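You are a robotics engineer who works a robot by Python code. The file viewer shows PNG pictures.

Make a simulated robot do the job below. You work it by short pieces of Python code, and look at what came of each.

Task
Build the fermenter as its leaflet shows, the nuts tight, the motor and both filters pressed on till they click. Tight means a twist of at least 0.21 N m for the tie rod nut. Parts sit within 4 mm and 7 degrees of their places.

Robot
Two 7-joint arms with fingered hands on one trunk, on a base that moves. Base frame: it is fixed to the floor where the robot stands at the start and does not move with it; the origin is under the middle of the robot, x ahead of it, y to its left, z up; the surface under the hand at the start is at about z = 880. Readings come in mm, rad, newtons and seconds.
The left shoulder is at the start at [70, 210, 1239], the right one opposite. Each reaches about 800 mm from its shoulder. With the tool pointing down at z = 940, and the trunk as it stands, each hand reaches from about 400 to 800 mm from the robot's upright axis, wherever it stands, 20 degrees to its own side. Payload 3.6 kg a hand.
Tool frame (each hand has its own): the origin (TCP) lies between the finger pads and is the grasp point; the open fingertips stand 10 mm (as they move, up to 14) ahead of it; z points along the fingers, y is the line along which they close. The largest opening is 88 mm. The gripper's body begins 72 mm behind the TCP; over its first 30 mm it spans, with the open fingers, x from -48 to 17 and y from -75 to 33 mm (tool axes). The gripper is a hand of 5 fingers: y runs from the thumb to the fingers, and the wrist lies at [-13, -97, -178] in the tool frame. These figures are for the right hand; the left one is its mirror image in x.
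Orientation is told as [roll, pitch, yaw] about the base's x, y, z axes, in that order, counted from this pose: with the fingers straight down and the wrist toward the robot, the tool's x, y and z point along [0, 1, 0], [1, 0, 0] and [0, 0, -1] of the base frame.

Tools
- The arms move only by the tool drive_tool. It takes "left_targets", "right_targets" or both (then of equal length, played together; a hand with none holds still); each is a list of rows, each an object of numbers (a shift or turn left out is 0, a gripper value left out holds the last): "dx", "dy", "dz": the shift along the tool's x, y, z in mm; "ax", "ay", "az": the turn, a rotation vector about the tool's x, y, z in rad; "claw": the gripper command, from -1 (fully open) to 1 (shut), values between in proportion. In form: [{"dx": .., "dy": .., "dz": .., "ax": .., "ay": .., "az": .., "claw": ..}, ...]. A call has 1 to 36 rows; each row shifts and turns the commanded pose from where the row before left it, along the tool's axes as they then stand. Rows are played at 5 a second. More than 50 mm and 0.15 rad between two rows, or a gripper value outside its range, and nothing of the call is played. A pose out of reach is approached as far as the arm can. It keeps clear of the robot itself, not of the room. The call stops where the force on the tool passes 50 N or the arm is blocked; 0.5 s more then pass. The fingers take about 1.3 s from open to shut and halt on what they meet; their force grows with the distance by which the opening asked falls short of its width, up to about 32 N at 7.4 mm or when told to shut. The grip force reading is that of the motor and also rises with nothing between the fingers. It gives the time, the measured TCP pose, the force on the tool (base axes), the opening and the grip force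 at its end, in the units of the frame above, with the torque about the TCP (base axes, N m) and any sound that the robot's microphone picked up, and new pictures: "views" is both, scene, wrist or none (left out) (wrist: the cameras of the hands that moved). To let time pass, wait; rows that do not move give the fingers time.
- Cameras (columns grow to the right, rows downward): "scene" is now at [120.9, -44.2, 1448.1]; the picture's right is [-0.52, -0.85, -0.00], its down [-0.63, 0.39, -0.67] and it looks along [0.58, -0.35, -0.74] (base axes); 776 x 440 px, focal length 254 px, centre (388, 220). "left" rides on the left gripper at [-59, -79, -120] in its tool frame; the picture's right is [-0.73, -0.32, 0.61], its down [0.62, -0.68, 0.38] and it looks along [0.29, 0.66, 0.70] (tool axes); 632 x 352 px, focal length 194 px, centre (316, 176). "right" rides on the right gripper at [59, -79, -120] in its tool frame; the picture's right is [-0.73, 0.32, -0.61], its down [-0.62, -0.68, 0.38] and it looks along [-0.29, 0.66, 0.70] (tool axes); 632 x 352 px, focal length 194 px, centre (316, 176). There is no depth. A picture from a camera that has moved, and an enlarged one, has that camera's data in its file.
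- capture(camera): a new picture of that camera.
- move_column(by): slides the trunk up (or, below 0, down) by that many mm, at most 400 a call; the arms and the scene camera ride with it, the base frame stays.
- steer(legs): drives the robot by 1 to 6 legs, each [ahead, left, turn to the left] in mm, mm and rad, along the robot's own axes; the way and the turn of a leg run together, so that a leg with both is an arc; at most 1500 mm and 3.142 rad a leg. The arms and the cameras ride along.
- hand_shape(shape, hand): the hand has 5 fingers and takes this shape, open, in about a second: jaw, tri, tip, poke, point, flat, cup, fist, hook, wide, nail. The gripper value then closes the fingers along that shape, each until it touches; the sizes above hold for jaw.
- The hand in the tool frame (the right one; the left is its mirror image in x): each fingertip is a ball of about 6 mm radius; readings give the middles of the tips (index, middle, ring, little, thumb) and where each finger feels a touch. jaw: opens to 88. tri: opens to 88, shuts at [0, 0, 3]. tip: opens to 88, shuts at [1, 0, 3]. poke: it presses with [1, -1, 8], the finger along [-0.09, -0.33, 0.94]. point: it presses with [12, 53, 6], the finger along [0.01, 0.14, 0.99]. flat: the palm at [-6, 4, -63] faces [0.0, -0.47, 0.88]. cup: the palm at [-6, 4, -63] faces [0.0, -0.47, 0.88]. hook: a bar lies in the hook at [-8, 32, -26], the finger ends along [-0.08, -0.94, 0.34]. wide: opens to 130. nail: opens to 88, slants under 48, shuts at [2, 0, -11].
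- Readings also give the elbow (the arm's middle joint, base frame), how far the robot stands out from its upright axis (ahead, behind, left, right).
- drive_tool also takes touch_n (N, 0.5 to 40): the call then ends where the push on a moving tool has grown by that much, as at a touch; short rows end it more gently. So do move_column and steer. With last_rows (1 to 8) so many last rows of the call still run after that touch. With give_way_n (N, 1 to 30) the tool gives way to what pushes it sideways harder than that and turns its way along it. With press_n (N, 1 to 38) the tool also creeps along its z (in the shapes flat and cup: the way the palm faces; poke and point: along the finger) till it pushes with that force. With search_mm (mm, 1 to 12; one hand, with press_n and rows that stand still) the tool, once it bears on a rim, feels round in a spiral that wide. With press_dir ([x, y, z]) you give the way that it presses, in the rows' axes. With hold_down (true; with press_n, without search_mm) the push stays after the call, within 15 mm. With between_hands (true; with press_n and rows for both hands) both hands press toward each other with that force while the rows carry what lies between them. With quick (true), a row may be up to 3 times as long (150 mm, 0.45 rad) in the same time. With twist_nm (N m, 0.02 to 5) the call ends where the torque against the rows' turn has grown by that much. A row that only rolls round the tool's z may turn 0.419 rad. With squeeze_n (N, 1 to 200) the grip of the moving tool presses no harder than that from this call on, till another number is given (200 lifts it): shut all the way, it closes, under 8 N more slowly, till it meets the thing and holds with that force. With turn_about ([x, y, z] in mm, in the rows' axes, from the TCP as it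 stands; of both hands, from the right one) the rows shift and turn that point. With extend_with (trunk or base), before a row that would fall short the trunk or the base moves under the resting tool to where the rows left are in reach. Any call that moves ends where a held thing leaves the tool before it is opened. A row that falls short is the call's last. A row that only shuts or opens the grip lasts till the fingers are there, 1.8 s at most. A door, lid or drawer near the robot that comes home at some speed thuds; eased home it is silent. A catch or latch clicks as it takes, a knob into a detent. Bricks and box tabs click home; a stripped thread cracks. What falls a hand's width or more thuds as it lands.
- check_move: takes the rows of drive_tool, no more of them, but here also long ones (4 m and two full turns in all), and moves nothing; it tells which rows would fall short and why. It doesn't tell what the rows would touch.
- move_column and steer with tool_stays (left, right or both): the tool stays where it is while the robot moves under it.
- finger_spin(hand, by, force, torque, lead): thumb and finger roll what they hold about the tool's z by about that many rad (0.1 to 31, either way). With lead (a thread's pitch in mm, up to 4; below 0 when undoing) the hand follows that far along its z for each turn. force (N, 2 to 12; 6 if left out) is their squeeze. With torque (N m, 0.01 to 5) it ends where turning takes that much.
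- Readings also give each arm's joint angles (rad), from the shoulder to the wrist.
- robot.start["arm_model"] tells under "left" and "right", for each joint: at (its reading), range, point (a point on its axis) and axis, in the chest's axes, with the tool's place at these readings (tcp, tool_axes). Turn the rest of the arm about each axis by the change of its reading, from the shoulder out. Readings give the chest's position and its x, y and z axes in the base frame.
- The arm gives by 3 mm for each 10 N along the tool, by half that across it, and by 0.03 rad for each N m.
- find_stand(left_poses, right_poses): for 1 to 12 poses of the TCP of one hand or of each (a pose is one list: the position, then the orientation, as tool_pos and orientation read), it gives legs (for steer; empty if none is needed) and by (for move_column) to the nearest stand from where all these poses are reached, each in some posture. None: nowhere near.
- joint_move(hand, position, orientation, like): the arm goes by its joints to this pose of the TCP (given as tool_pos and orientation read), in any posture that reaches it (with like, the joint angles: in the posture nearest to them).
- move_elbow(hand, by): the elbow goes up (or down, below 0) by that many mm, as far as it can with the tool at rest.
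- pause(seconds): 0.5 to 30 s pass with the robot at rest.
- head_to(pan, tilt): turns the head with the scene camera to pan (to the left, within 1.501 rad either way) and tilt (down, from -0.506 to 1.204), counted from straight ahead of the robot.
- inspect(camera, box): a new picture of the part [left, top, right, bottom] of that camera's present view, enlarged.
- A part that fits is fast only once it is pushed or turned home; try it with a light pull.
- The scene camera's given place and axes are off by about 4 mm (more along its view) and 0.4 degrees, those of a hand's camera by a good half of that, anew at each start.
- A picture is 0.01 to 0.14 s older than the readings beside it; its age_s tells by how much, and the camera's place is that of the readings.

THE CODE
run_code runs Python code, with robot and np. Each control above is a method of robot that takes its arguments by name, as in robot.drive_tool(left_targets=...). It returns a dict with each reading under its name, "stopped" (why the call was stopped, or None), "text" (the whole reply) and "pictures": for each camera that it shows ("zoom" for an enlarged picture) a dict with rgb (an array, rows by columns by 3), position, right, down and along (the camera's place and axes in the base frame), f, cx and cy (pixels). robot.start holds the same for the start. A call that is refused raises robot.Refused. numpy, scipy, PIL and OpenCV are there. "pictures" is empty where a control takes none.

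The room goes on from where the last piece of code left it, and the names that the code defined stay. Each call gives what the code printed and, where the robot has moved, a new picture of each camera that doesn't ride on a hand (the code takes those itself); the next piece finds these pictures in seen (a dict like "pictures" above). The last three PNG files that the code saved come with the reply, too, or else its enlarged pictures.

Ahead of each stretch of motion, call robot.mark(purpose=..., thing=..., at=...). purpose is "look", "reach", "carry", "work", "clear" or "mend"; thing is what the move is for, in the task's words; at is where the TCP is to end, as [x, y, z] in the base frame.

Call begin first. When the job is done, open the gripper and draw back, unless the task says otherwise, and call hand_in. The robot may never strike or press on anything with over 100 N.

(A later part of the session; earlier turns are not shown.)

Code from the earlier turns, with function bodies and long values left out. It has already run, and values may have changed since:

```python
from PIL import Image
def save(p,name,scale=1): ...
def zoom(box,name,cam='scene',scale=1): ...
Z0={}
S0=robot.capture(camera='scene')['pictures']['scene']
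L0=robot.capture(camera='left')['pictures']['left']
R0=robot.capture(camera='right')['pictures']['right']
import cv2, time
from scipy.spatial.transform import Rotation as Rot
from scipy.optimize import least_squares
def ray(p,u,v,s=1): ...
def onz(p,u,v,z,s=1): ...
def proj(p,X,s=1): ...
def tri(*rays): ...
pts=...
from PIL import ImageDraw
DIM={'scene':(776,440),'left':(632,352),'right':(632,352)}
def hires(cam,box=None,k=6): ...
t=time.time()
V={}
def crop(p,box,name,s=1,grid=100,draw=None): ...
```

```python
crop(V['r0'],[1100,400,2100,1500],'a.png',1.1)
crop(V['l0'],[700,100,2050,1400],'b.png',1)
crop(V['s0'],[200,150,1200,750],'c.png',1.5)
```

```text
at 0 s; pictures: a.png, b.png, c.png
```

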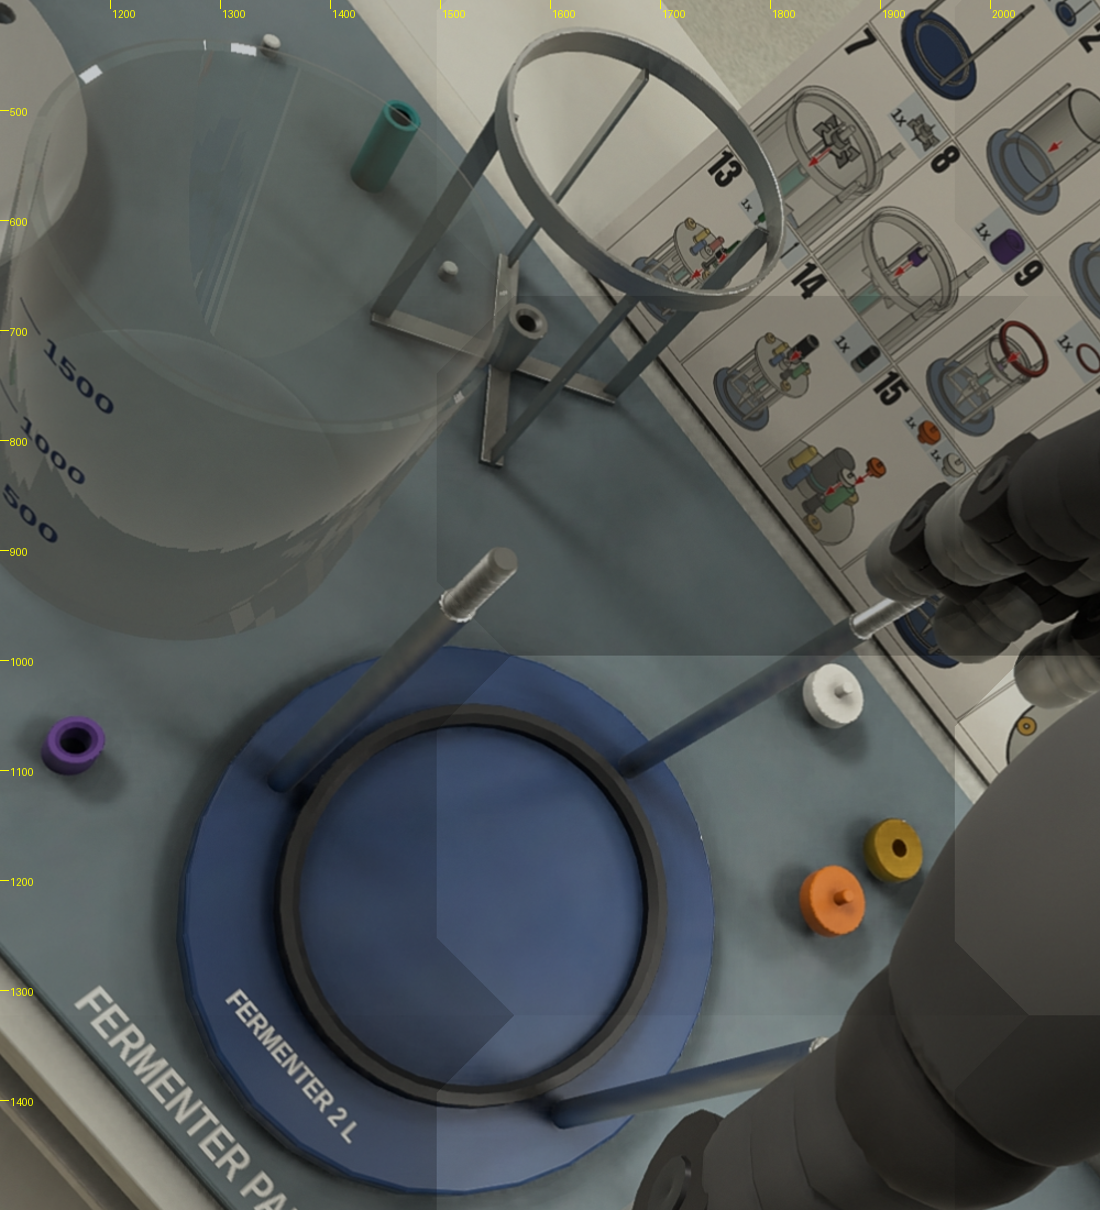

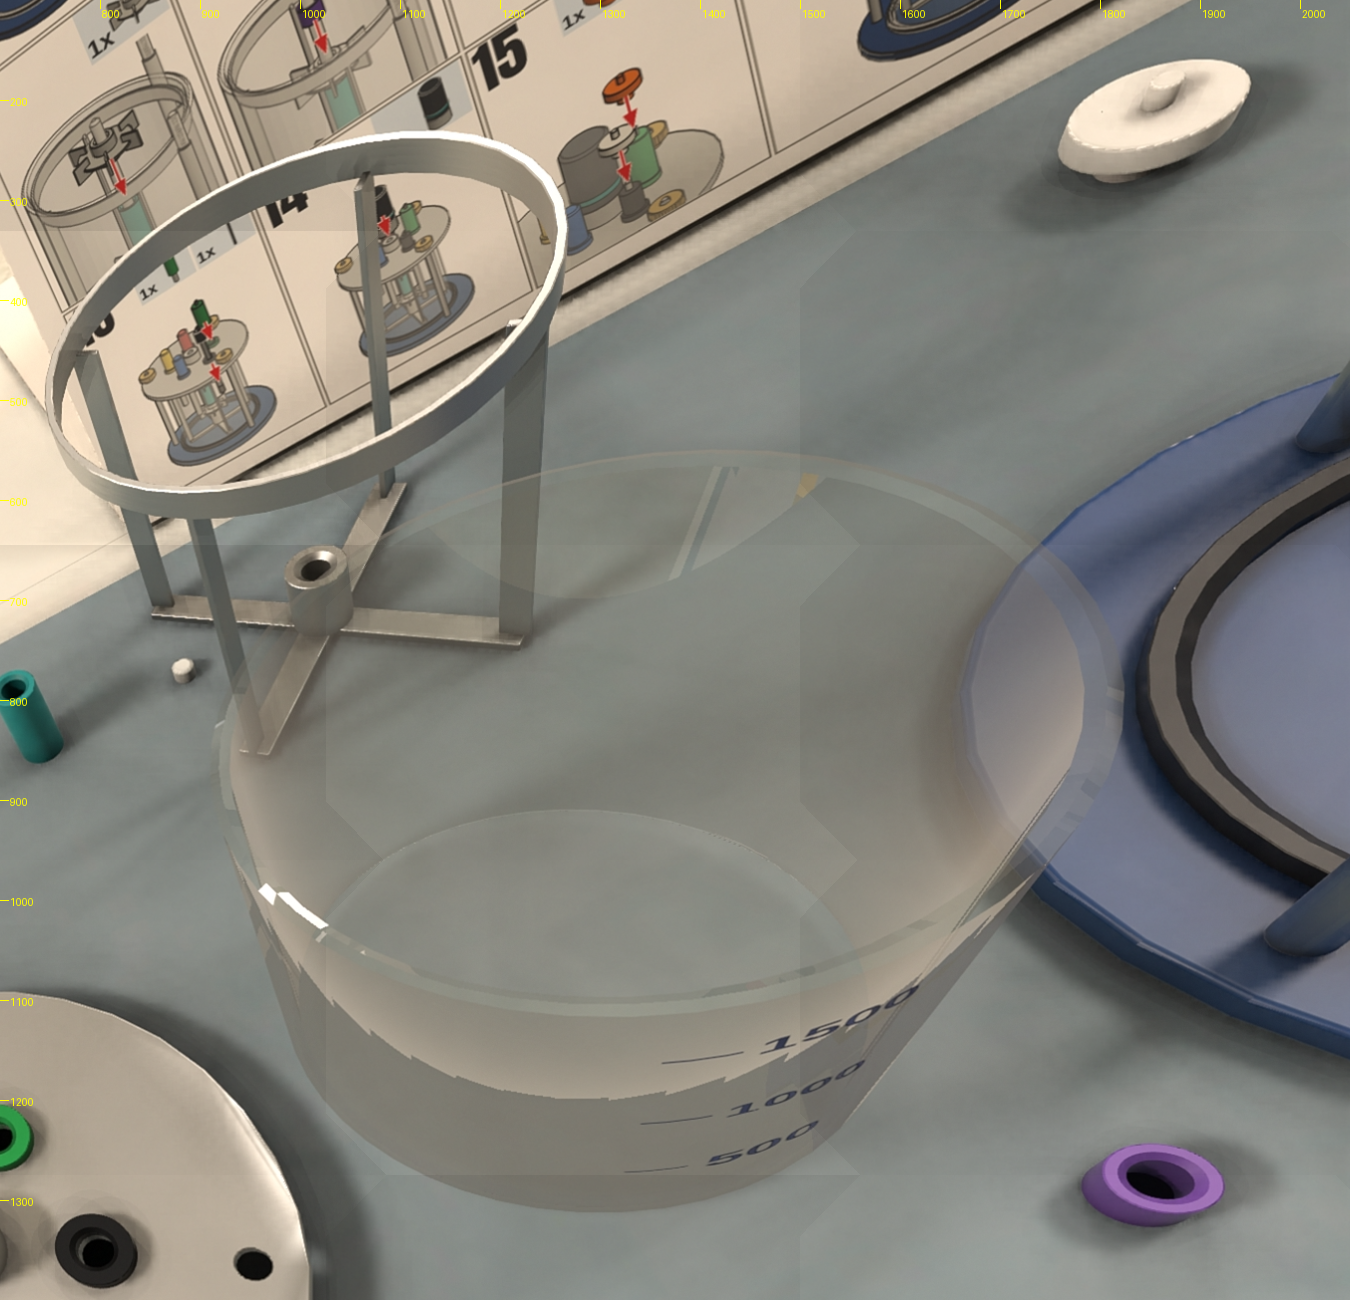

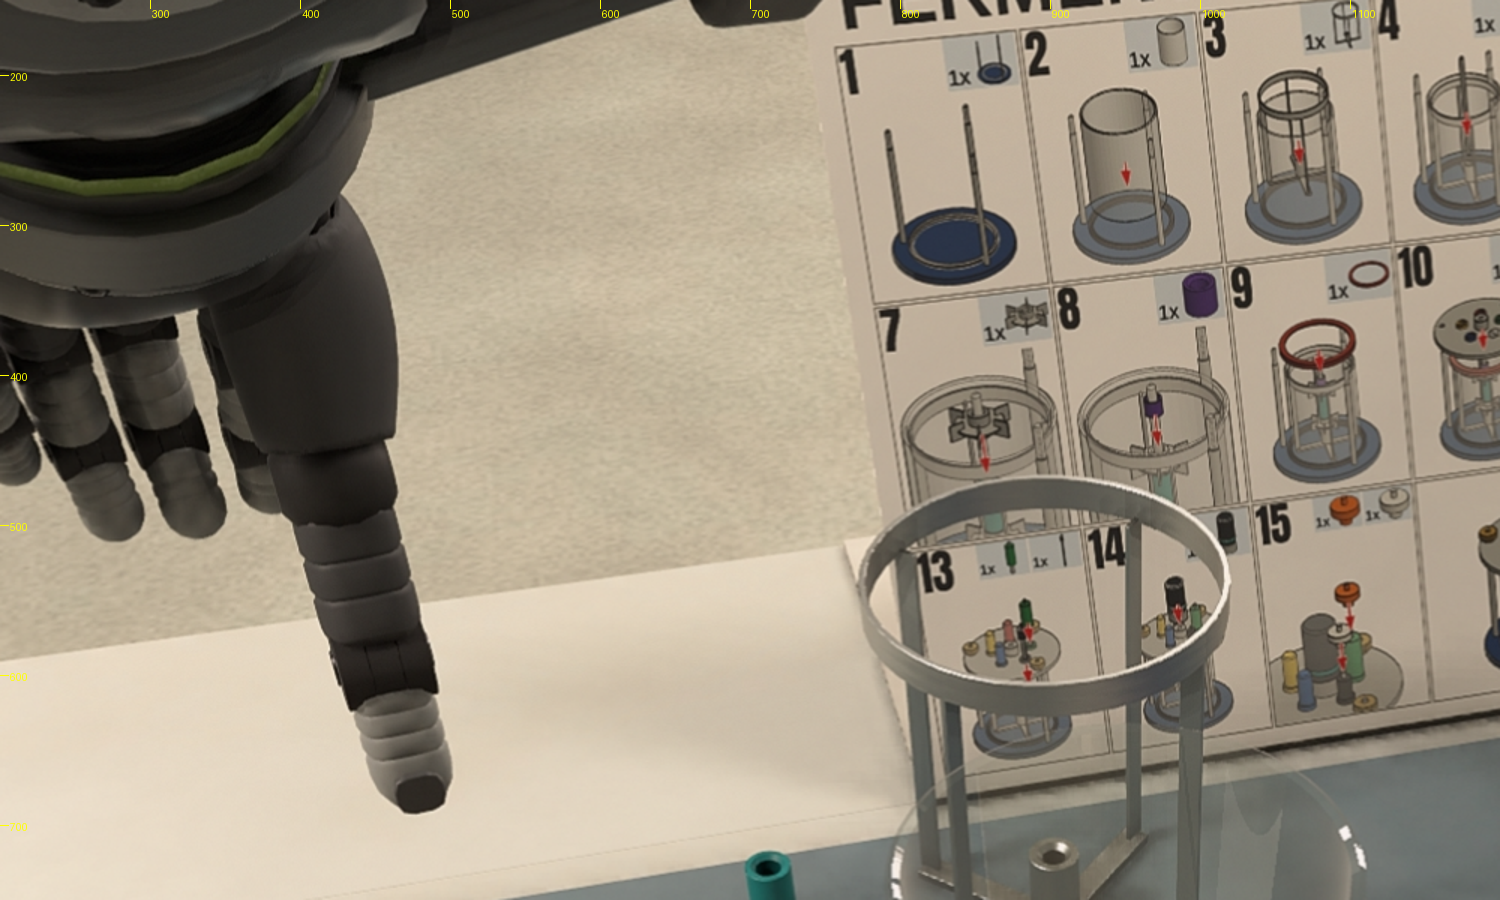

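```python
OBS=[]
def ob(view,x0,y0,s,**kw):
    for k,(u,v) in kw.items(): OBS.append((view,k,x0+u/s,y0+v/s))
ob('s0',300,650,1.5,matBL=(59,199),matFL=(41,1105),pin1=(184,272),pin2=(432,230),pin3=(780,170),nutL=(215,331),teal=(618,116),socket=(904,103),h1=(376,437),h2=(680,665),h3=(122,782),hub=(386,602),purple=(1269,638),rodA=(1464,18),pR=(305,563),pG=(467,531),pK=(536,639),pB=(408,748),pY=(260,696))
ob('s0',1000,450,1.5,rodB=(513,45),rodC=(959,228),nutM=(602,324),orange=(645,384),white=(402,289),imp1=(937,376))
ob('s0',1350,300,1.7,imp2=(759,653),nutR=(1089,809),motor=(1104,446),rackFR=(949,447),rackFRb=(894,549),rkB=(631,465),rkK=(752,444))
ob('l0',300,700,1.2,matBL=(10,307),pin1=(125,365),pin2=(330,263),pin3=(699,80),nutL=(166,432),teal=(495,104),h1=(346,533),h2=(784,796),h3=(219,949),hub=(417,767),pR=(319,697),pG=(474,642),pK=(593,779),pB=(487,922),pY=(318,858))
ob('l0',700,100,1,socket=(316,566),purple=(1161,1179),white=(1168,79))
ob('r0',200,180,1,matFL=(30,96),matBL=(1078,43),pin1=(1033,113),pin2=(1147,257),pin3=(1309,463),nutL=(969,126),teal=(1266,325),socket=(1380,512),h1=(900,231),h2=(735,463),h3=(423,94),hub=(674,230),pR=(729,191),pG=(815,294),pK=(709,354),pB=(536,280),pY=(556,174))
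ob('r0',1100,400,1.1,purple=(76,739),rodA=(503,561),white=(847,692),orange=(847,897),nutM=(899,848))
ob('r0',1500,1300,1.5,imp2=(908,442),nutR=(896,860),motor=(1256,685),rackFR=(1209,519),rackFRb=(1105,515),rkB=(1031,228),rkK=(1112,331))
CAL={c:np.zeros(8) for c in ('scene','left','right')}
def corr(p,c=None):
    c=CAL[p['cam']] if c is None else c
    A=np.array([p['right'],p['down'],p['along']],float).T
    U,_,Vt=np.linalg.svd(A);A=U@Vt
    pos=p['position']+A@c[:3]
    A=A@Rot.from_rotvec(c[3:6]).as_matrix()
    ex=p.get('ex')
    if ex is not None:
        pos=pos+ex[:3];A=Rot.from_rotvec(ex[3:]).as_matrix()@A
    return pos,A,c[6],c[7]
def P(p,X,c=None):
    pos,A,df,k1=corr(p,c)
    Y=(np.asarray(X,float)-pos)@A
    n=Y[...,:2]/Y[...,2:]
    n=n*(1+k1*(n**2).sum(-1,keepdims=True))*(1+df)
    return n*p['f']+np.array([p['cx'],p['cy']])
def RAY(p,u,v):
    pos,A,df,k1=corr(p)
    m=np.array([u-p['cx'],v-p['cy']])/p['f']/(1+df);n=m.copy()
    for i in range(8): n=m/(1+k1*(n@n))
    d=A@np.array([n[0],n[1],1]);return pos,d/np.linalg.norm(d)
def ONZ(p,u,v,z):
    o,d=RAY(p,u,v);return o+d*(z-o[2])/d[2]
SAME=[['nutL','nutM','nutR'],['rodA','rodB','rodC'],['h1','h2','h3'],['matBL','matFL'],['pin1','pin2','pin3'],['imp1','imp2'],['orange','white'],['pR','pG','pK','pB','pY'],['rackFR','rkB','rkK'],['rackFRb','matBL']]
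def BA(free_k=True,verbose=True):
    names=sorted({o[1] for o in OBS});X0=[]
    for n in names:
        rs=[RAY(V[o[0]],o[2],o[3]) for o in OBS if o[1]==n]
        X0.append(tri(*rs)[0] if len(rs)>1 else rs[0][0]+rs[0][1]*600)
    cams=['scene','left','right']
    kk=0.02 if free_k else 1e-6
    sig={'scene':np.array([2.5,2.5,4,.005,.005,.005,kk,kk]),'left':np.array([1.4,1.4,2.2,.003,.003,.003,kk,kk])};sig['right']=sig['left']
    def f(x):
        C={c:x[8*i:8*i+8]*sig[c] for i,c in enumerate(cams)};X=dict(zip(names,x[24:].reshape(-1,3)))
        r=[(P(V[o[0]],X[o[1]],C[V[o[0]]['cam']])-o[2:4])/1.0 for o in OBS]
        r.append(x[:24])
        for g in SAME: r.append(np.array([X[a][2]-X[g[0]][2] for a in g[1:]])/0.3)
        return np.concatenate(r)
    s=least_squares(f,np.concatenate([np.zeros(24),np.ravel(X0)]),loss='soft_l1',f_scale=2)
    C={c:s.x[8*i:8*i+8]*sig[c] for i,c in enumerate(cams)};X=dict(zip(names,s.x[24:].reshape(-1,3)))
    res=f(s.x)[:2*len(OBS)].reshape(-1,2)
    if verbose:
        print('rms',np.sqrt((res**2).mean()))
        for c in cams: print(c,C[c][:3],np.degrees(C[c][3:6]),C[c][6:]*100)
        for o,r in zip(OBS,res):
            if np.abs(r).max()>2: print('big',o[:2],r)
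    return C,X
C,X=BA(False)
C,X=BA(True)
for k,v in X.items(): print(k,v)
```

```text
rms 0.39830640989183974
scene [ 1.73  1.06 -9.22] [ 0.7   0.24 -0.51] [-0. -0.]
left [1.62 0.24 1.41] [0.02 0.04 0.41] [ 0. -0.]
right [ 0.42 -2.03 -0.38] [ 0.15  0.05 -0.06] [-0.  0.]
rms 0.38385344687850126
scene [ 1.46  0.92 -4.81] [ 0.55  0.24 -0.51] [-1.35 -0.72]
left [0.92 0.9  0.43] [ 0.   -0.08  0.4 ] [ 0.14 -0.19]
right [ 0.89 -1.59  0.89] [ 0.02  0.15 -0.07] [-0.99 -0.12]
h1 [ 625.63 -117.91  909.35]
h2 [ 496.24 -162.92  909.41]
h3 [539.66 -11.94 909.31]
hub [545.37 -95.35 929.21]
imp1 [ 492.29 -704.31  905.83]
imp2 [ 452.1  -801.76  905.83]
matBL [816.07 -62.55 887.46]
matFL [469.37  36.04 887.51]
motor [ 423.16 -895.48  973.56]
nutL [702.39 -88.75 904.84]
nutM [ 581.74 -617.28  904.82]
nutR [ 346.98 -829.45  904.82]
orange [ 538.72 -597.14  913.27]
pB [505.83 -84.05 914.39]
pG [ 570.91 -127.65  914.42]
pK [ 522.28 -129.54  914.48]
pR [583.96 -81.28 914.41]
pY [543.96 -54.12 914.36]
pin1 [745.77 -89.44 895.55]
pin2 [ 722.27 -171.34  895.55]
pin3 [ 687.45 -292.25  895.55]
purple [ 418.4  -319.28  904.18]
rackFR [ 479.62 -923.82  930.11]
rackFRb [ 478.26 -921.19  887.45]
rkB [ 529.74 -816.03  930.11]
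rkK [ 516.34 -863.52  930.12]
rodA [ 445.32 -377.48 1095.21]
rodB [ 531.1  -483.18 1095.21]
rodC [ 402.04 -526.97 1095.21]
socket [ 669.17 -334.78  922.48]
teal [ 703.17 -239.57  933.41]
white [ 629.79 -555.67  913.23]
at 0 s; pictures: none, as the robot has not moved
```

```python
C,X=BA(False,False); CAL.update(C); PT=X
def circ(c,r,n=120,R=None):
    a=np.linspace(0,2*np.pi,n,endpoint=False)
    Q=np.stack([r*np.cos(a),r*np.sin(a),0*a],1)
    if R is not None: Q=Q@R.T
    return Q+np.asarray(c,float)
def pix(x0,y0,s,L): return [(x0+u/s,y0+v/s) for u,v in L]
def fitc(obs,x0,z=None,r=None):
    # obs: list of (view, [pixels]) on one horizontal circle
    def un(x):
        y=np.array(x,float)
        if z is not None:y[2]=z
        if r is not None:y[3]=r
        return y
    def f(x):
        y=un(x);out=[]
        for v,L in obs:
            p=V[v] if isinstance(v,str) else v
            for u,w in L:
                Q=ONZ(p,u,w,y[2]);out.append(np.hypot(*(Q[:2]-y[:2]))-y[3])
        return np.concatenate([out,1e-4*(x-np.array(x0))])
    s=least_squares(f,np.array(x0,float));return un(s.x),np.round(s.fun[:-4],2)
print('mat z',PT['matBL'][2])
print('vessel rim outer',fitc([('l0',pix(700,100,1,[(720,449),(1124,705),(600,1017),(219,765),(400,982),(850,968),(1000,505),(500,485)])),('r0',pix(1100,400,1.1,[(190,40),(330,433),(430,415)])),('s0',pix(300,650,1.5,[(740,130),(1217,120),(980,279)]))],[510,-260,1060,65]))
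print('vessel rim inner',fitc([('l0',pix(700,100,1,[(720,462),(1107,700),(600,998),(231,765)])),('r0',pix(1100,400,1.1,[(190,50),(330,423)])),('s0',pix(300,650,1.5,[(980,269)]))],[510,-260,1060,62]))
print('vessel bottom',fitc([('l0',pix(700,100,1,[(600,1212),(400,1167),(800,1160)])),('r0',pix(1100,400,1.1,[(180,640),(50,600),(300,605)])),('s0',pix(300,650,1.5,[(980,661),(850,625),(1110,625)]))],[510,-260,887,65]))
print('cage top outer',fitc([('l0',pix(700,100,1,[(420,130),(567,235),(46,395),(180,492),(400,436),(200,210)])),('r0',pix(1100,400,1.1,[(570,29),(785,215),(720,296),(700,75)])),('s0',pix(200,150,1.5,[(1045,476),(860,585),(1231,580),(1045,686)]))],[670,-335,1060,55]))
print('base ring top inner',fitc([('r0',pix(1100,400,1.1,[(470,725),(300,905),(470,1086),(646,905)])),('s0',pix(1000,450,1.5,[(490,541),(305,670),(560,843),(725,710)]))],[451,-460,900,65]))
print('base ring top outer',fitc([('r0',pix(1100,400,1.1,[(470,704),(280,905),(470,1107),(667,905)])),('s0',pix(1000,450,1.5,[(490,527),(290,670),(560,856),(745,710)]))],[451,-460,900,65]))
print('base top outer',fitc([('r0',pix(1100,400,1.1,[(450,647),(187,915),(450,1191),(714,915)])),('s0',pix(1000,450,1.5,[(470,492),(212,680),(570,938),(822,750)]))],[451,-460,900,100]))
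print('gasket top outer',fitc([('r0',pix(1500,1300,1.5,[(590,372),(770,650),(555,987),(364,700)])),('s0',[(1350+735/1.7,300+800/1.7),(1350+568/1.7,300+920/1.7)]+[(1000+1170/1.5,450+480/1.5)])],[340,-700,895,70]))
print('gasket top inner',fitc([('r0',pix(1500,1300,1.5,[(585,411),(736,660),(555,934),(399,690)])),('s0',[(1350+735/1.7,300+822/1.7),(1350+603/1.7,300+910/1.7)])],[340,-700,895,60]))
print('lid top',fitc([('l0',pix(300,700,1.2,[(480,469),(134,800),(852,830)])),('r0',pix(200,180,1,[(510,45),(262,195),(730,497),(979,340)])),('s0',pix(300,650,1.5,[(450,401),(55,715),(340,941),(732,620)]))],[545,-95,909,100]))
for k,v in PT.items(): print(k,v)
```

```text
mat z 891.6769998609107
vessel rim outer (array([ 518.9 , -278.69, 1053.52,   63.67]), array([-0.25, -0.41,  0.89, -0.28,  1.26, -1.08,  0.68, -0.18, -0.26,  0.87, -0.15,  0.05,  0.  , -1.14]))
vessel rim inner (array([ 518.54, -279.06, 1054.  ,   60.56]), array([-0.81,  0.41,  0.39,  0.9 , -0.35,  0.68, -1.22]))
vessel bottom (array([ 520.05, -277.67,  895.96,   65.22]), array([-0.2 ,  0.69,  0.06, -0.07, -1.01, -0.03,  0.31, -0.77,  1.02]))
cage top outer (array([ 664.95, -334.1 , 1041.93,   58.53]), array([ 0.81, -0.7 ,  0.81, -0.66,  0.17, -2.96, -0.2 ,  0.41,  0.59,  1.49,  0.06,  0.16,  0.13, -0.1 ]))
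base ring top inner (array([ 450.92, -457.86,  912.05,   65.81]), array([-1.3 , -0.93, -0.22, -1.42,  0.99,  1.67,  0.28,  0.93]))
base ring top outer (array([ 451.69, -458.71,  912.39,   72.55]), array([ 0.21, -0.2 ,  0.03, -0.13, -0.18,  0.1 , -0.1 ,  0.27]))
base top outer (array([ 451.07, -458.28,  906.43,   97.91]), array([ 0.61,  0.08, -0.2 ,  0.36, -0.49, -0.48, -0.01,  0.14]))
gasket top outer (array([ 355.88, -701.  ,  899.44,   69.68]), array([ 0.02, -0.01,  0.02, -0.01, -0.22, -0.01,  0.21]))
gasket top inner (array([ 354.92, -696.89,  902.89,   58.17]), array([ 0.57, -0.75,  0.84, -0.84,  0.03,  0.14]))
lid top (array([543.91, -97.44, 912.91,  95.93]), array([ 0.24,  0.07,  0.08,  0.12, -0.16, -0.22, -0.06, -0.37,  0.04, -0.03,  0.3 ]))
h1 [ 623.44 -119.92  913.11]
h2 [ 495.55 -164.19  913.15]
h3 [538.41 -14.98 913.07]
hub [544.11 -97.38 932.66]
imp1 [ 492.38 -698.02  909.76]
imp2 [ 453.02 -793.44  909.76]
matBL [811.21 -65.77 891.68]
matFL [468.74  32.38 891.73]
motor [ 424.93 -886.53  975.56]
nutL [699.16 -91.3  908.77]
nutM [ 580.43 -612.29  908.76]
nutR [ 349.58 -820.75  908.73]
orange [ 537.7  -592.28  917.51]
pB [505.01 -86.18 918.03]
pG [ 569.37 -129.43  918.08]
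pK [ 521.28 -131.2   918.13]
pR [582.25 -83.6  918.06]
pY [542.7  -56.65 918.01]
pin1 [741.88 -92.13 899.71]
pin2 [ 718.73 -172.93  899.7 ]
pin3 [ 684.36 -292.26  899.72]
purple [ 418.92 -318.7   907.47]
rackFR [ 480.14 -912.29  933.91]
rackFRb [ 479.11 -910.05  891.67]
rkB [ 529.21 -806.97  933.91]
rkK [ 516.11 -853.38  933.92]
rodA [ 444.81 -376.27 1097.02]
rodB [ 529.84 -480.53 1097.02]
rodC [ 402.13 -523.81 1097.02]
socket [ 666.21 -334.13  926.49]
teal [ 699.97 -240.23  936.99]
white [ 627.52 -551.49  917.47]
at 0 s; pictures: none, as the robot has not moved
```

```python
AM=robot.start['arm_model']
R0m=np.array([[0,1,0],[1,0,0],[0,0,-1.]]).T
def Rrpy(o): return Rot.from_euler('xyz',o).as_matrix()@R0m
def rpy(R): return Rot.from_matrix(R@R0m.T).as_euler('xyz')
def Ryaw(y,pitch=0,roll=0): return Rrpy([roll,pitch,y])
def skew(a): return np.array([[0,-a[2],a[1]],[a[2],0,-a[0]],[-a[1],a[0],0]])
ARM={}
for h in AM:
    m=AM[h];ax=np.array(m['axis']);ax/=np.linalg.norm(ax,axis=1)[:,None]
    U,_,Vt=np.linalg.svd(np.array(m['tool_axes']).T)
    ARM[h]=dict(at=np.array(m['at']),rg=np.array(m['range']),pt=np.array(m['point']),ax=ax,K=[skew(a) for a in ax],tcp=np.array(m['tcp']),R=U@Vt)
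def FK(h,q):
    m=ARM[h];R=np.eye(3);t=np.zeros(3);pts=[];axs=[]
    for i in range(7):
        pts.append(R@m['pt'][i]+t);axs.append(R@m['ax'][i])
        d=q[i]-m['at'][i];K=m['K'][i];Ri=np.eye(3)+np.sin(d)*K+(1-np.cos(d))*K@K
        t=t+R@(m['pt'][i]-Ri@m['pt'][i]);R=R@Ri
    return R@m['tcp']+t,R@m['R'],np.array(pts),np.array(axs)
def IK(h,p,R,q0,it=60,center=0.3):
    m=ARM[h];q=np.array(q0,float);lo,hi=m['rg'].T;mid=(lo+hi)/2;half=(hi-lo)/2
    for k in range(it):
        pp,RR,pts,axs=FK(h,q)
        e=np.concatenate([(p-pp)/300,Rot.from_matrix(R@RR.T).as_rotvec()])
        J=np.vstack([np.cross(axs,pp-pts).T/300,axs.T])
        Ji=J.T@np.linalg.inv(J@J.T+1e-3*np.eye(6))
        g=-((q-mid)/half)**5/half*center*(k<it-12)
        dq=Ji@e+(np.eye(7)-Ji@J)@g
        dq*=min(1,0.3/np.abs(dq).max())
        q=np.clip(q+dq,lo,hi)
    pp,RR,pts,axs=FK(h,q)
    err=np.linalg.norm(p-pp)+300*np.linalg.norm(Rot.from_matrix(R@RR.T).as_rotvec())
    return q,err,np.minimum(q-lo,hi-q).min(),pts
HD=np.arctan2(*(PT['matBL']-PT['matFL'])[[1,0]]);print('heading',np.degrees(HD))
Wd=np.array([np.cos(HD),np.sin(HD),0]);Ud=np.array([-np.sin(HD),np.cos(HD),0])
def wu(X): return np.array([X[0]*Wd[0]+X[1]*Wd[1],X[0]*Ud[0]+X[1]*Ud[1],X[2]])
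for k,v in PT.items(): print(k,wu(v).round(0),end='; ')
print()
qn={'left':np.array([1.0,0.8,-0.6,1.6,1.0,-0.9,0.5]),'right':np.array([1.0,0.8,-0.6,1.6,1.0,-0.9,0.5])}
def table(h,pw,w0,u0,dz,yaws):
    out=[]
    for y in yaws:
        best=None
        for q0 in (qn[h],ARM[h]['at']):
            q,e,mg,_=IK(h,np.array([pw[0]-w0,pw[1]-u0,pw[2]-1238-dz]),Ryaw(np.radians(y)),q0,40)
            sc=mg if e<3 else -1
            best=sc if best is None else max(best,sc)
        out.append(best)
    return ' '.join('%5.2f'%o if o>=0 else '   --' for o in out)
yaws=[-60,-30,0,30,60,90,120]
for w0,dz in ((70,0),(70,120)):
    print('w0',w0,'dz',dz,yaws)
    for n,pw in dict(base1060=(559,-317,1060),base1180=(559,-317,1180),base1300=(559,-317,1300),green=(735,-730,975),shaft=(735,-490,1060),shaftup=(735,-490,1130),nutR=(561,-700,893),motor=(652,-740,950),nutM=(726,-430,893),gask=(470,-577,888),mirNutL=(700,-317-421,893),mirLid=(550,-317-373,915),mirVes=(575,-317-255,1040),mirVes2=(575,-317+127,1040),mirVes2up=(575,-317+127,1260)).items():
        print('%10s'%n,table('right',pw,w0,-317,dz,yaws))
```

```text
heading -15.992016789133496
h1 [632.  56. 913.]; h2 [522. -21. 913.]; h3 [522. 134. 913.]; hub [550.  56. 933.]; imp1 [ 666. -535.  910.]; imp2 [ 654. -638.  910.]; matBL [798. 160. 892.]; matFL [442. 160. 892.]; motor [ 653. -735.  976.]; nutL [697. 105. 909.]; nutM [ 727. -429.  909.]; nutR [ 562. -693.  909.]; orange [ 680. -421.  918.]; pB [509.  56. 918.]; pG [583.  32. 918.]; pK [537.  17. 918.]; pR [583.  80. 918.]; pY [537.  95. 918.]; pin1 [739. 116. 900.]; pin2 [739.  32. 900.]; pin3 [738. -92. 900.]; purple [ 491. -191.  907.]; rackFR [ 713. -745.  934.]; rackFRb [ 711. -743.  892.]; rkB [ 731. -630.  934.]; rkK [ 731. -678.  934.]; rodA [ 531. -239. 1097.]; rodB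 [ 642. -316. 1097.]; rodC [ 531. -393. 1097.]; socket [ 732. -138.  926.]; teal [739. -38. 937.]; white [ 755. -357.  917.]; 
w0 70 dz 0 [-60, -30, 0, 30, 60, 90, 120]
  base1060  0.02  0.20  0.27  0.34  0.42  0.36  0.17
  base1180  0.00  0.17  0.27  0.35  0.37  0.26  0.03
  base1300    --  0.04  0.18  0.26  0.25  0.10    --
     green  0.06  0.29  0.46  0.32    --    --    --
     shaft  0.00  0.17  0.29  0.37  0.25    --    --
   shaftup  0.00  0.17  0.27  0.32  0.18    --    --
      nutR    --  0.27  0.68  0.79  0.47  0.13    --
     motor  0.05  0.28  0.50  0.44  0.15    --    --
      nutM    --  0.08  0.35  0.54  0.43    --    --
      gask    --    --  0.22  0.33  0.50  0.46  0.18
   mirNutL  0.11  0.39  0.58  0.44    --    --    --
    mirLid    --  0.21  0.59  0.76  0.48  0.14    --
    mirVes  0.04  0.18  0.19  0.36  0.31  0.14    --
   mirVes2    --  0.08  0.24  0.34  0.44  0.39  0.14
 mirVes2up    --    --  0.17  0.30  0.31  0.16    --
w0 70 dz 120 [-60, -30, 0, 30, 60, 90, 120]
  base1060    --  0.04  0.16  0.29  0.46  0.42  0.24
  base1180  0.02  0.20  0.27  0.34  0.42  0.36  0.17
  base1300  0.00  0.17  0.27  0.35  0.37  0.26  0.03
     green  0.29  0.51  0.65    --    --    --    --
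     shaft    --  0.12  0.35  0.49  0.34    --    --
   shaftup  0.00  0.15  0.30  0.42  0.29    --    --
      nutR  0.11  0.50  0.93  0.99  0.54  0.13    --
     motor  0.14  0.47  0.76  0.61    --    --    --
      nutM    --  0.41  0.59  0.59    --    --    --
      gask    --  0.11  0.55  0.65  0.82  0.59  0.29
   mirNutL  0.44  0.69  0.51    --    --    --    --
    mirLid  0.04  0.42  0.86  1.01  0.60  0.21    --
    mirVes    --  0.02  0.31  0.54  0.49  0.26  0.04
   mirVes2    --    --  0.12  0.29  0.48  0.46  0.19
 mirVes2up    --  0.06  0.25  0.36  0.41  0.32  0.03
at 0 s; pictures: none, as the robot has not moved
```

```python
def W2B(w,u,z): return Wd*w+Ud*u+np.array([0,0,z])
goal=W2B(85,-316,0);th=HD+0.003
c,s=np.cos(-th/2+0.003),np.sin(-th/2+0.003)
leg=np.array([[c,-s],[s,c]])@goal[:2]/np.sinc(th/2/np.pi)
print(goal,leg,th)
robot.mark(purpose='reach',thing='glass vessel',at=[520,-279,1250])
r=robot.steer(legs=[[float(leg[0]),float(leg[1]),float(th)]]);print(r['stopped'])
r=robot.move_column(by=80);print(r['stopped'])
r=robot.head_to(pan=0.0,tilt=0.85);print(r['text'])
ST=r
```

```text
[  -5.35 -327.19    0.  ] [  40.83 -325.72] -0.2761133470045912
None
None
time: 5.6
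left_tool_pos: [439.0, -546.2, 1299.1]
left_orientation: [0.001, 0.003, -0.274]
left_force: [0.8, -0.5, 0.7]
left_wrist_torque: [0.01, -0.03, 0.03]
left_grip_width: 87.8
left_gripper_force: 0.2
left_shape: jaw
left_fingertips: [[-4.6, 49.2, 1.7], [8.5, 50.4, 3.3], [23.1, 49.9, -0.6], [35.8, 47.6, -16.5], [-0.2, -50.2, 0.8]]
left_joint angles: [2.178, 0.093, -1.728, 1.62, 1.525, -1.412, 1.532]
left_elbow: [364.6, -214.1, 1490.0]
right_tool_pos: [213.6, -822.0, 1320.9]
right_orientation: [0.002, 0.003, -0.272]
right_force: [0.0, -0.2, -0.1]
right_wrist_torque: [-0.02, 0.03, 0.03]
right_grip_width: 87.7
right_gripper_force: 0.2
right_shape: jaw
right_fingertips: [[4.6, 49.3, 1.3], [-8.9, 49.5, 3.1], [-21.9, 49.5, -0.7], [-35.3, 47.9, -15.8], [1.0, -49.5, 1.8]]
right_joint angles: [0.951, 2.112, -0.52, 2.164, 1.936, -1.164, 0.295]
right_elbow: [-164.9, -783.0, 1425.8]
trunk travel left (down, up): [-855.0, 85.0]
robot x, y, heading: [-7.4, -328.2, -0.274]
stands out: [549.0, 267.0, 273.0, 555.0]
chest position: [-2.0, -330.4, 1319.2]
chest axes: [[0.963, -0.2695, -0.0017], [0.2695, 0.963, 0.0018], [0.0012, -0.0022, 1.0]]
head pan, tilt: [0.002, 0.848]
at 6 s; pictures: scene
```

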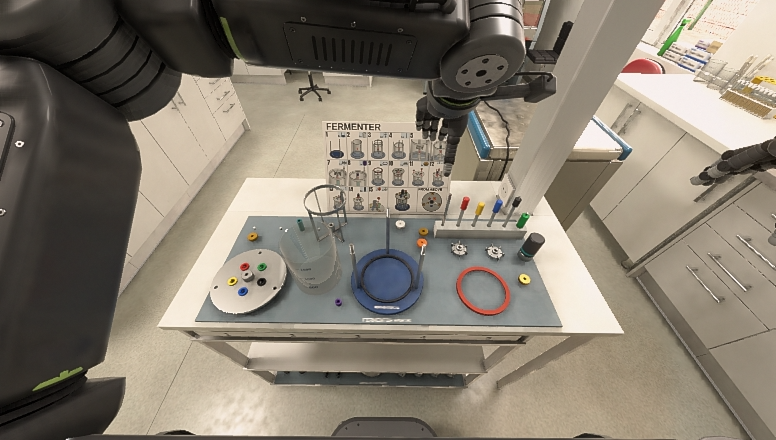

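```python
V['s1']=hires('scene',[185,115,575,335])
L1=robot.capture(camera='left')['pictures']['left'];R1=robot.capture(camera='right')['pictures']['right']
save(L1,'a.png',2);save(R1,'b.png',2)
def marks(p,names=None):
    return [(P(p,np.array(list(PT.values()))),(255,0,255))]
crop(V['s1'],[100,350,1200,1300],'c.png',1.3,draw=marks(V['s1']))
```

```text
at 6 s; pictures: a.png, b.png, c.png
```

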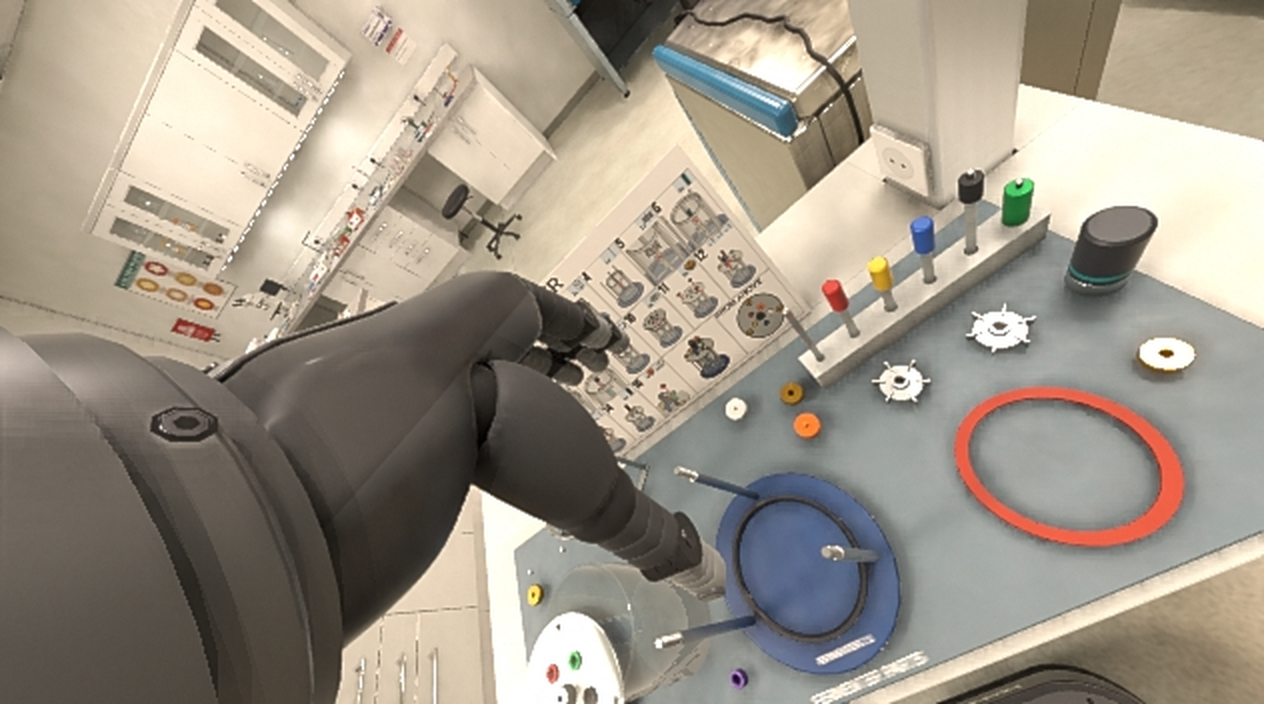

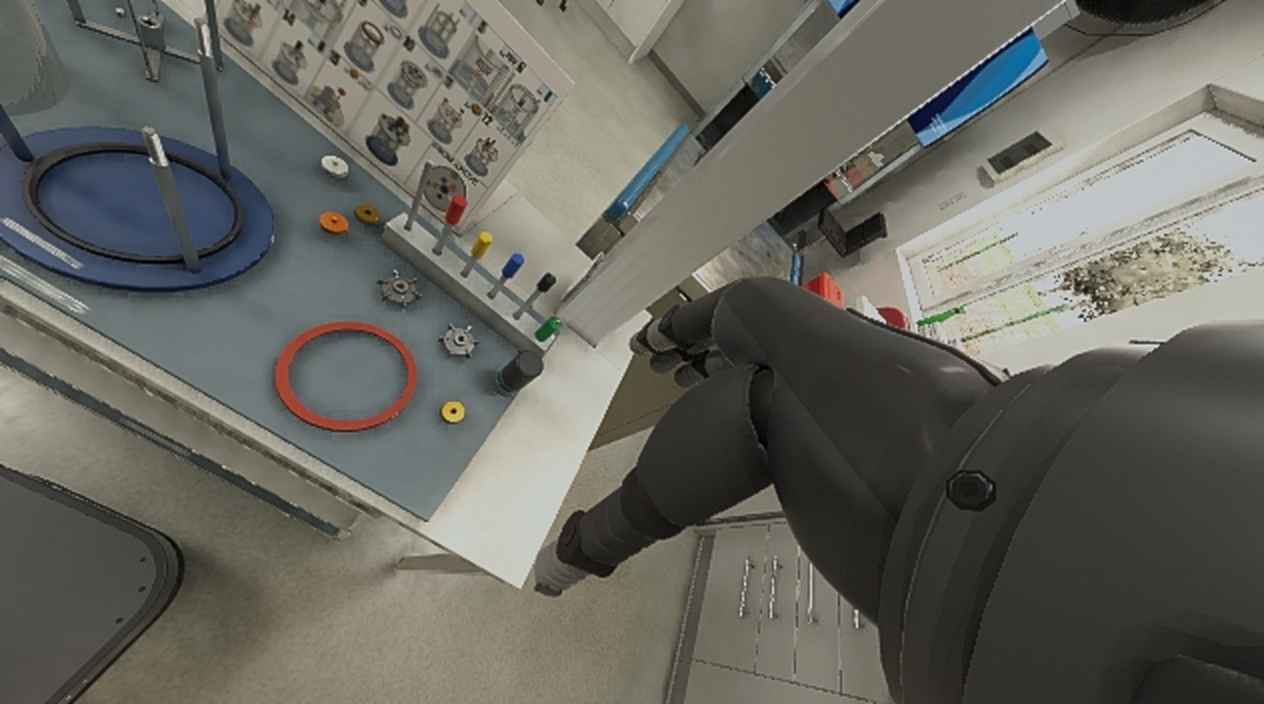

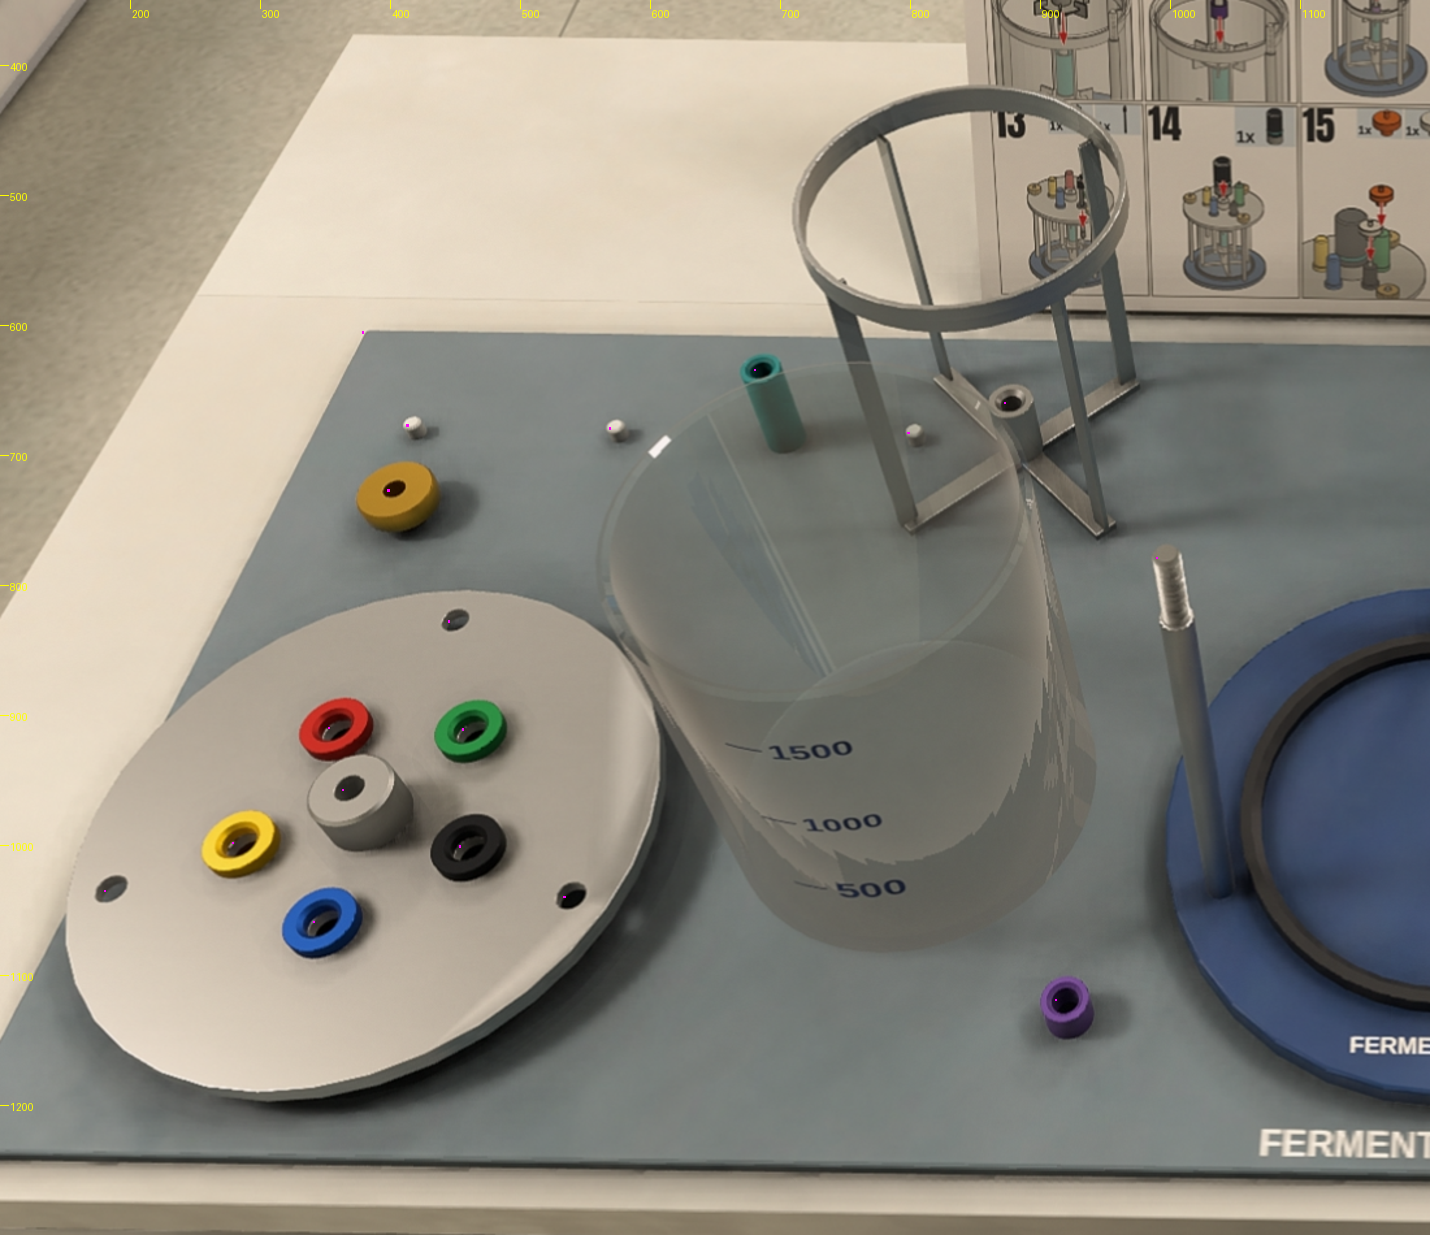

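```python
V['l1']=hires('left',[250,70,632,352])
V['r1']=hires('right',[0,0,310,270])
crop(V['s1'],[1100,400,2340,1300],'a.png',1.25,draw=marks(V['s1']))
crop(V['l1'],[780,50,2130,950],'b.png',1.15,draw=marks(V['l1']))
crop(V['l1'],[50,750,1250,1692],'c.png',1.25,draw=marks(V['l1']))
```

```text
at 6 s; pictures: a.png, b.png, c.png
```

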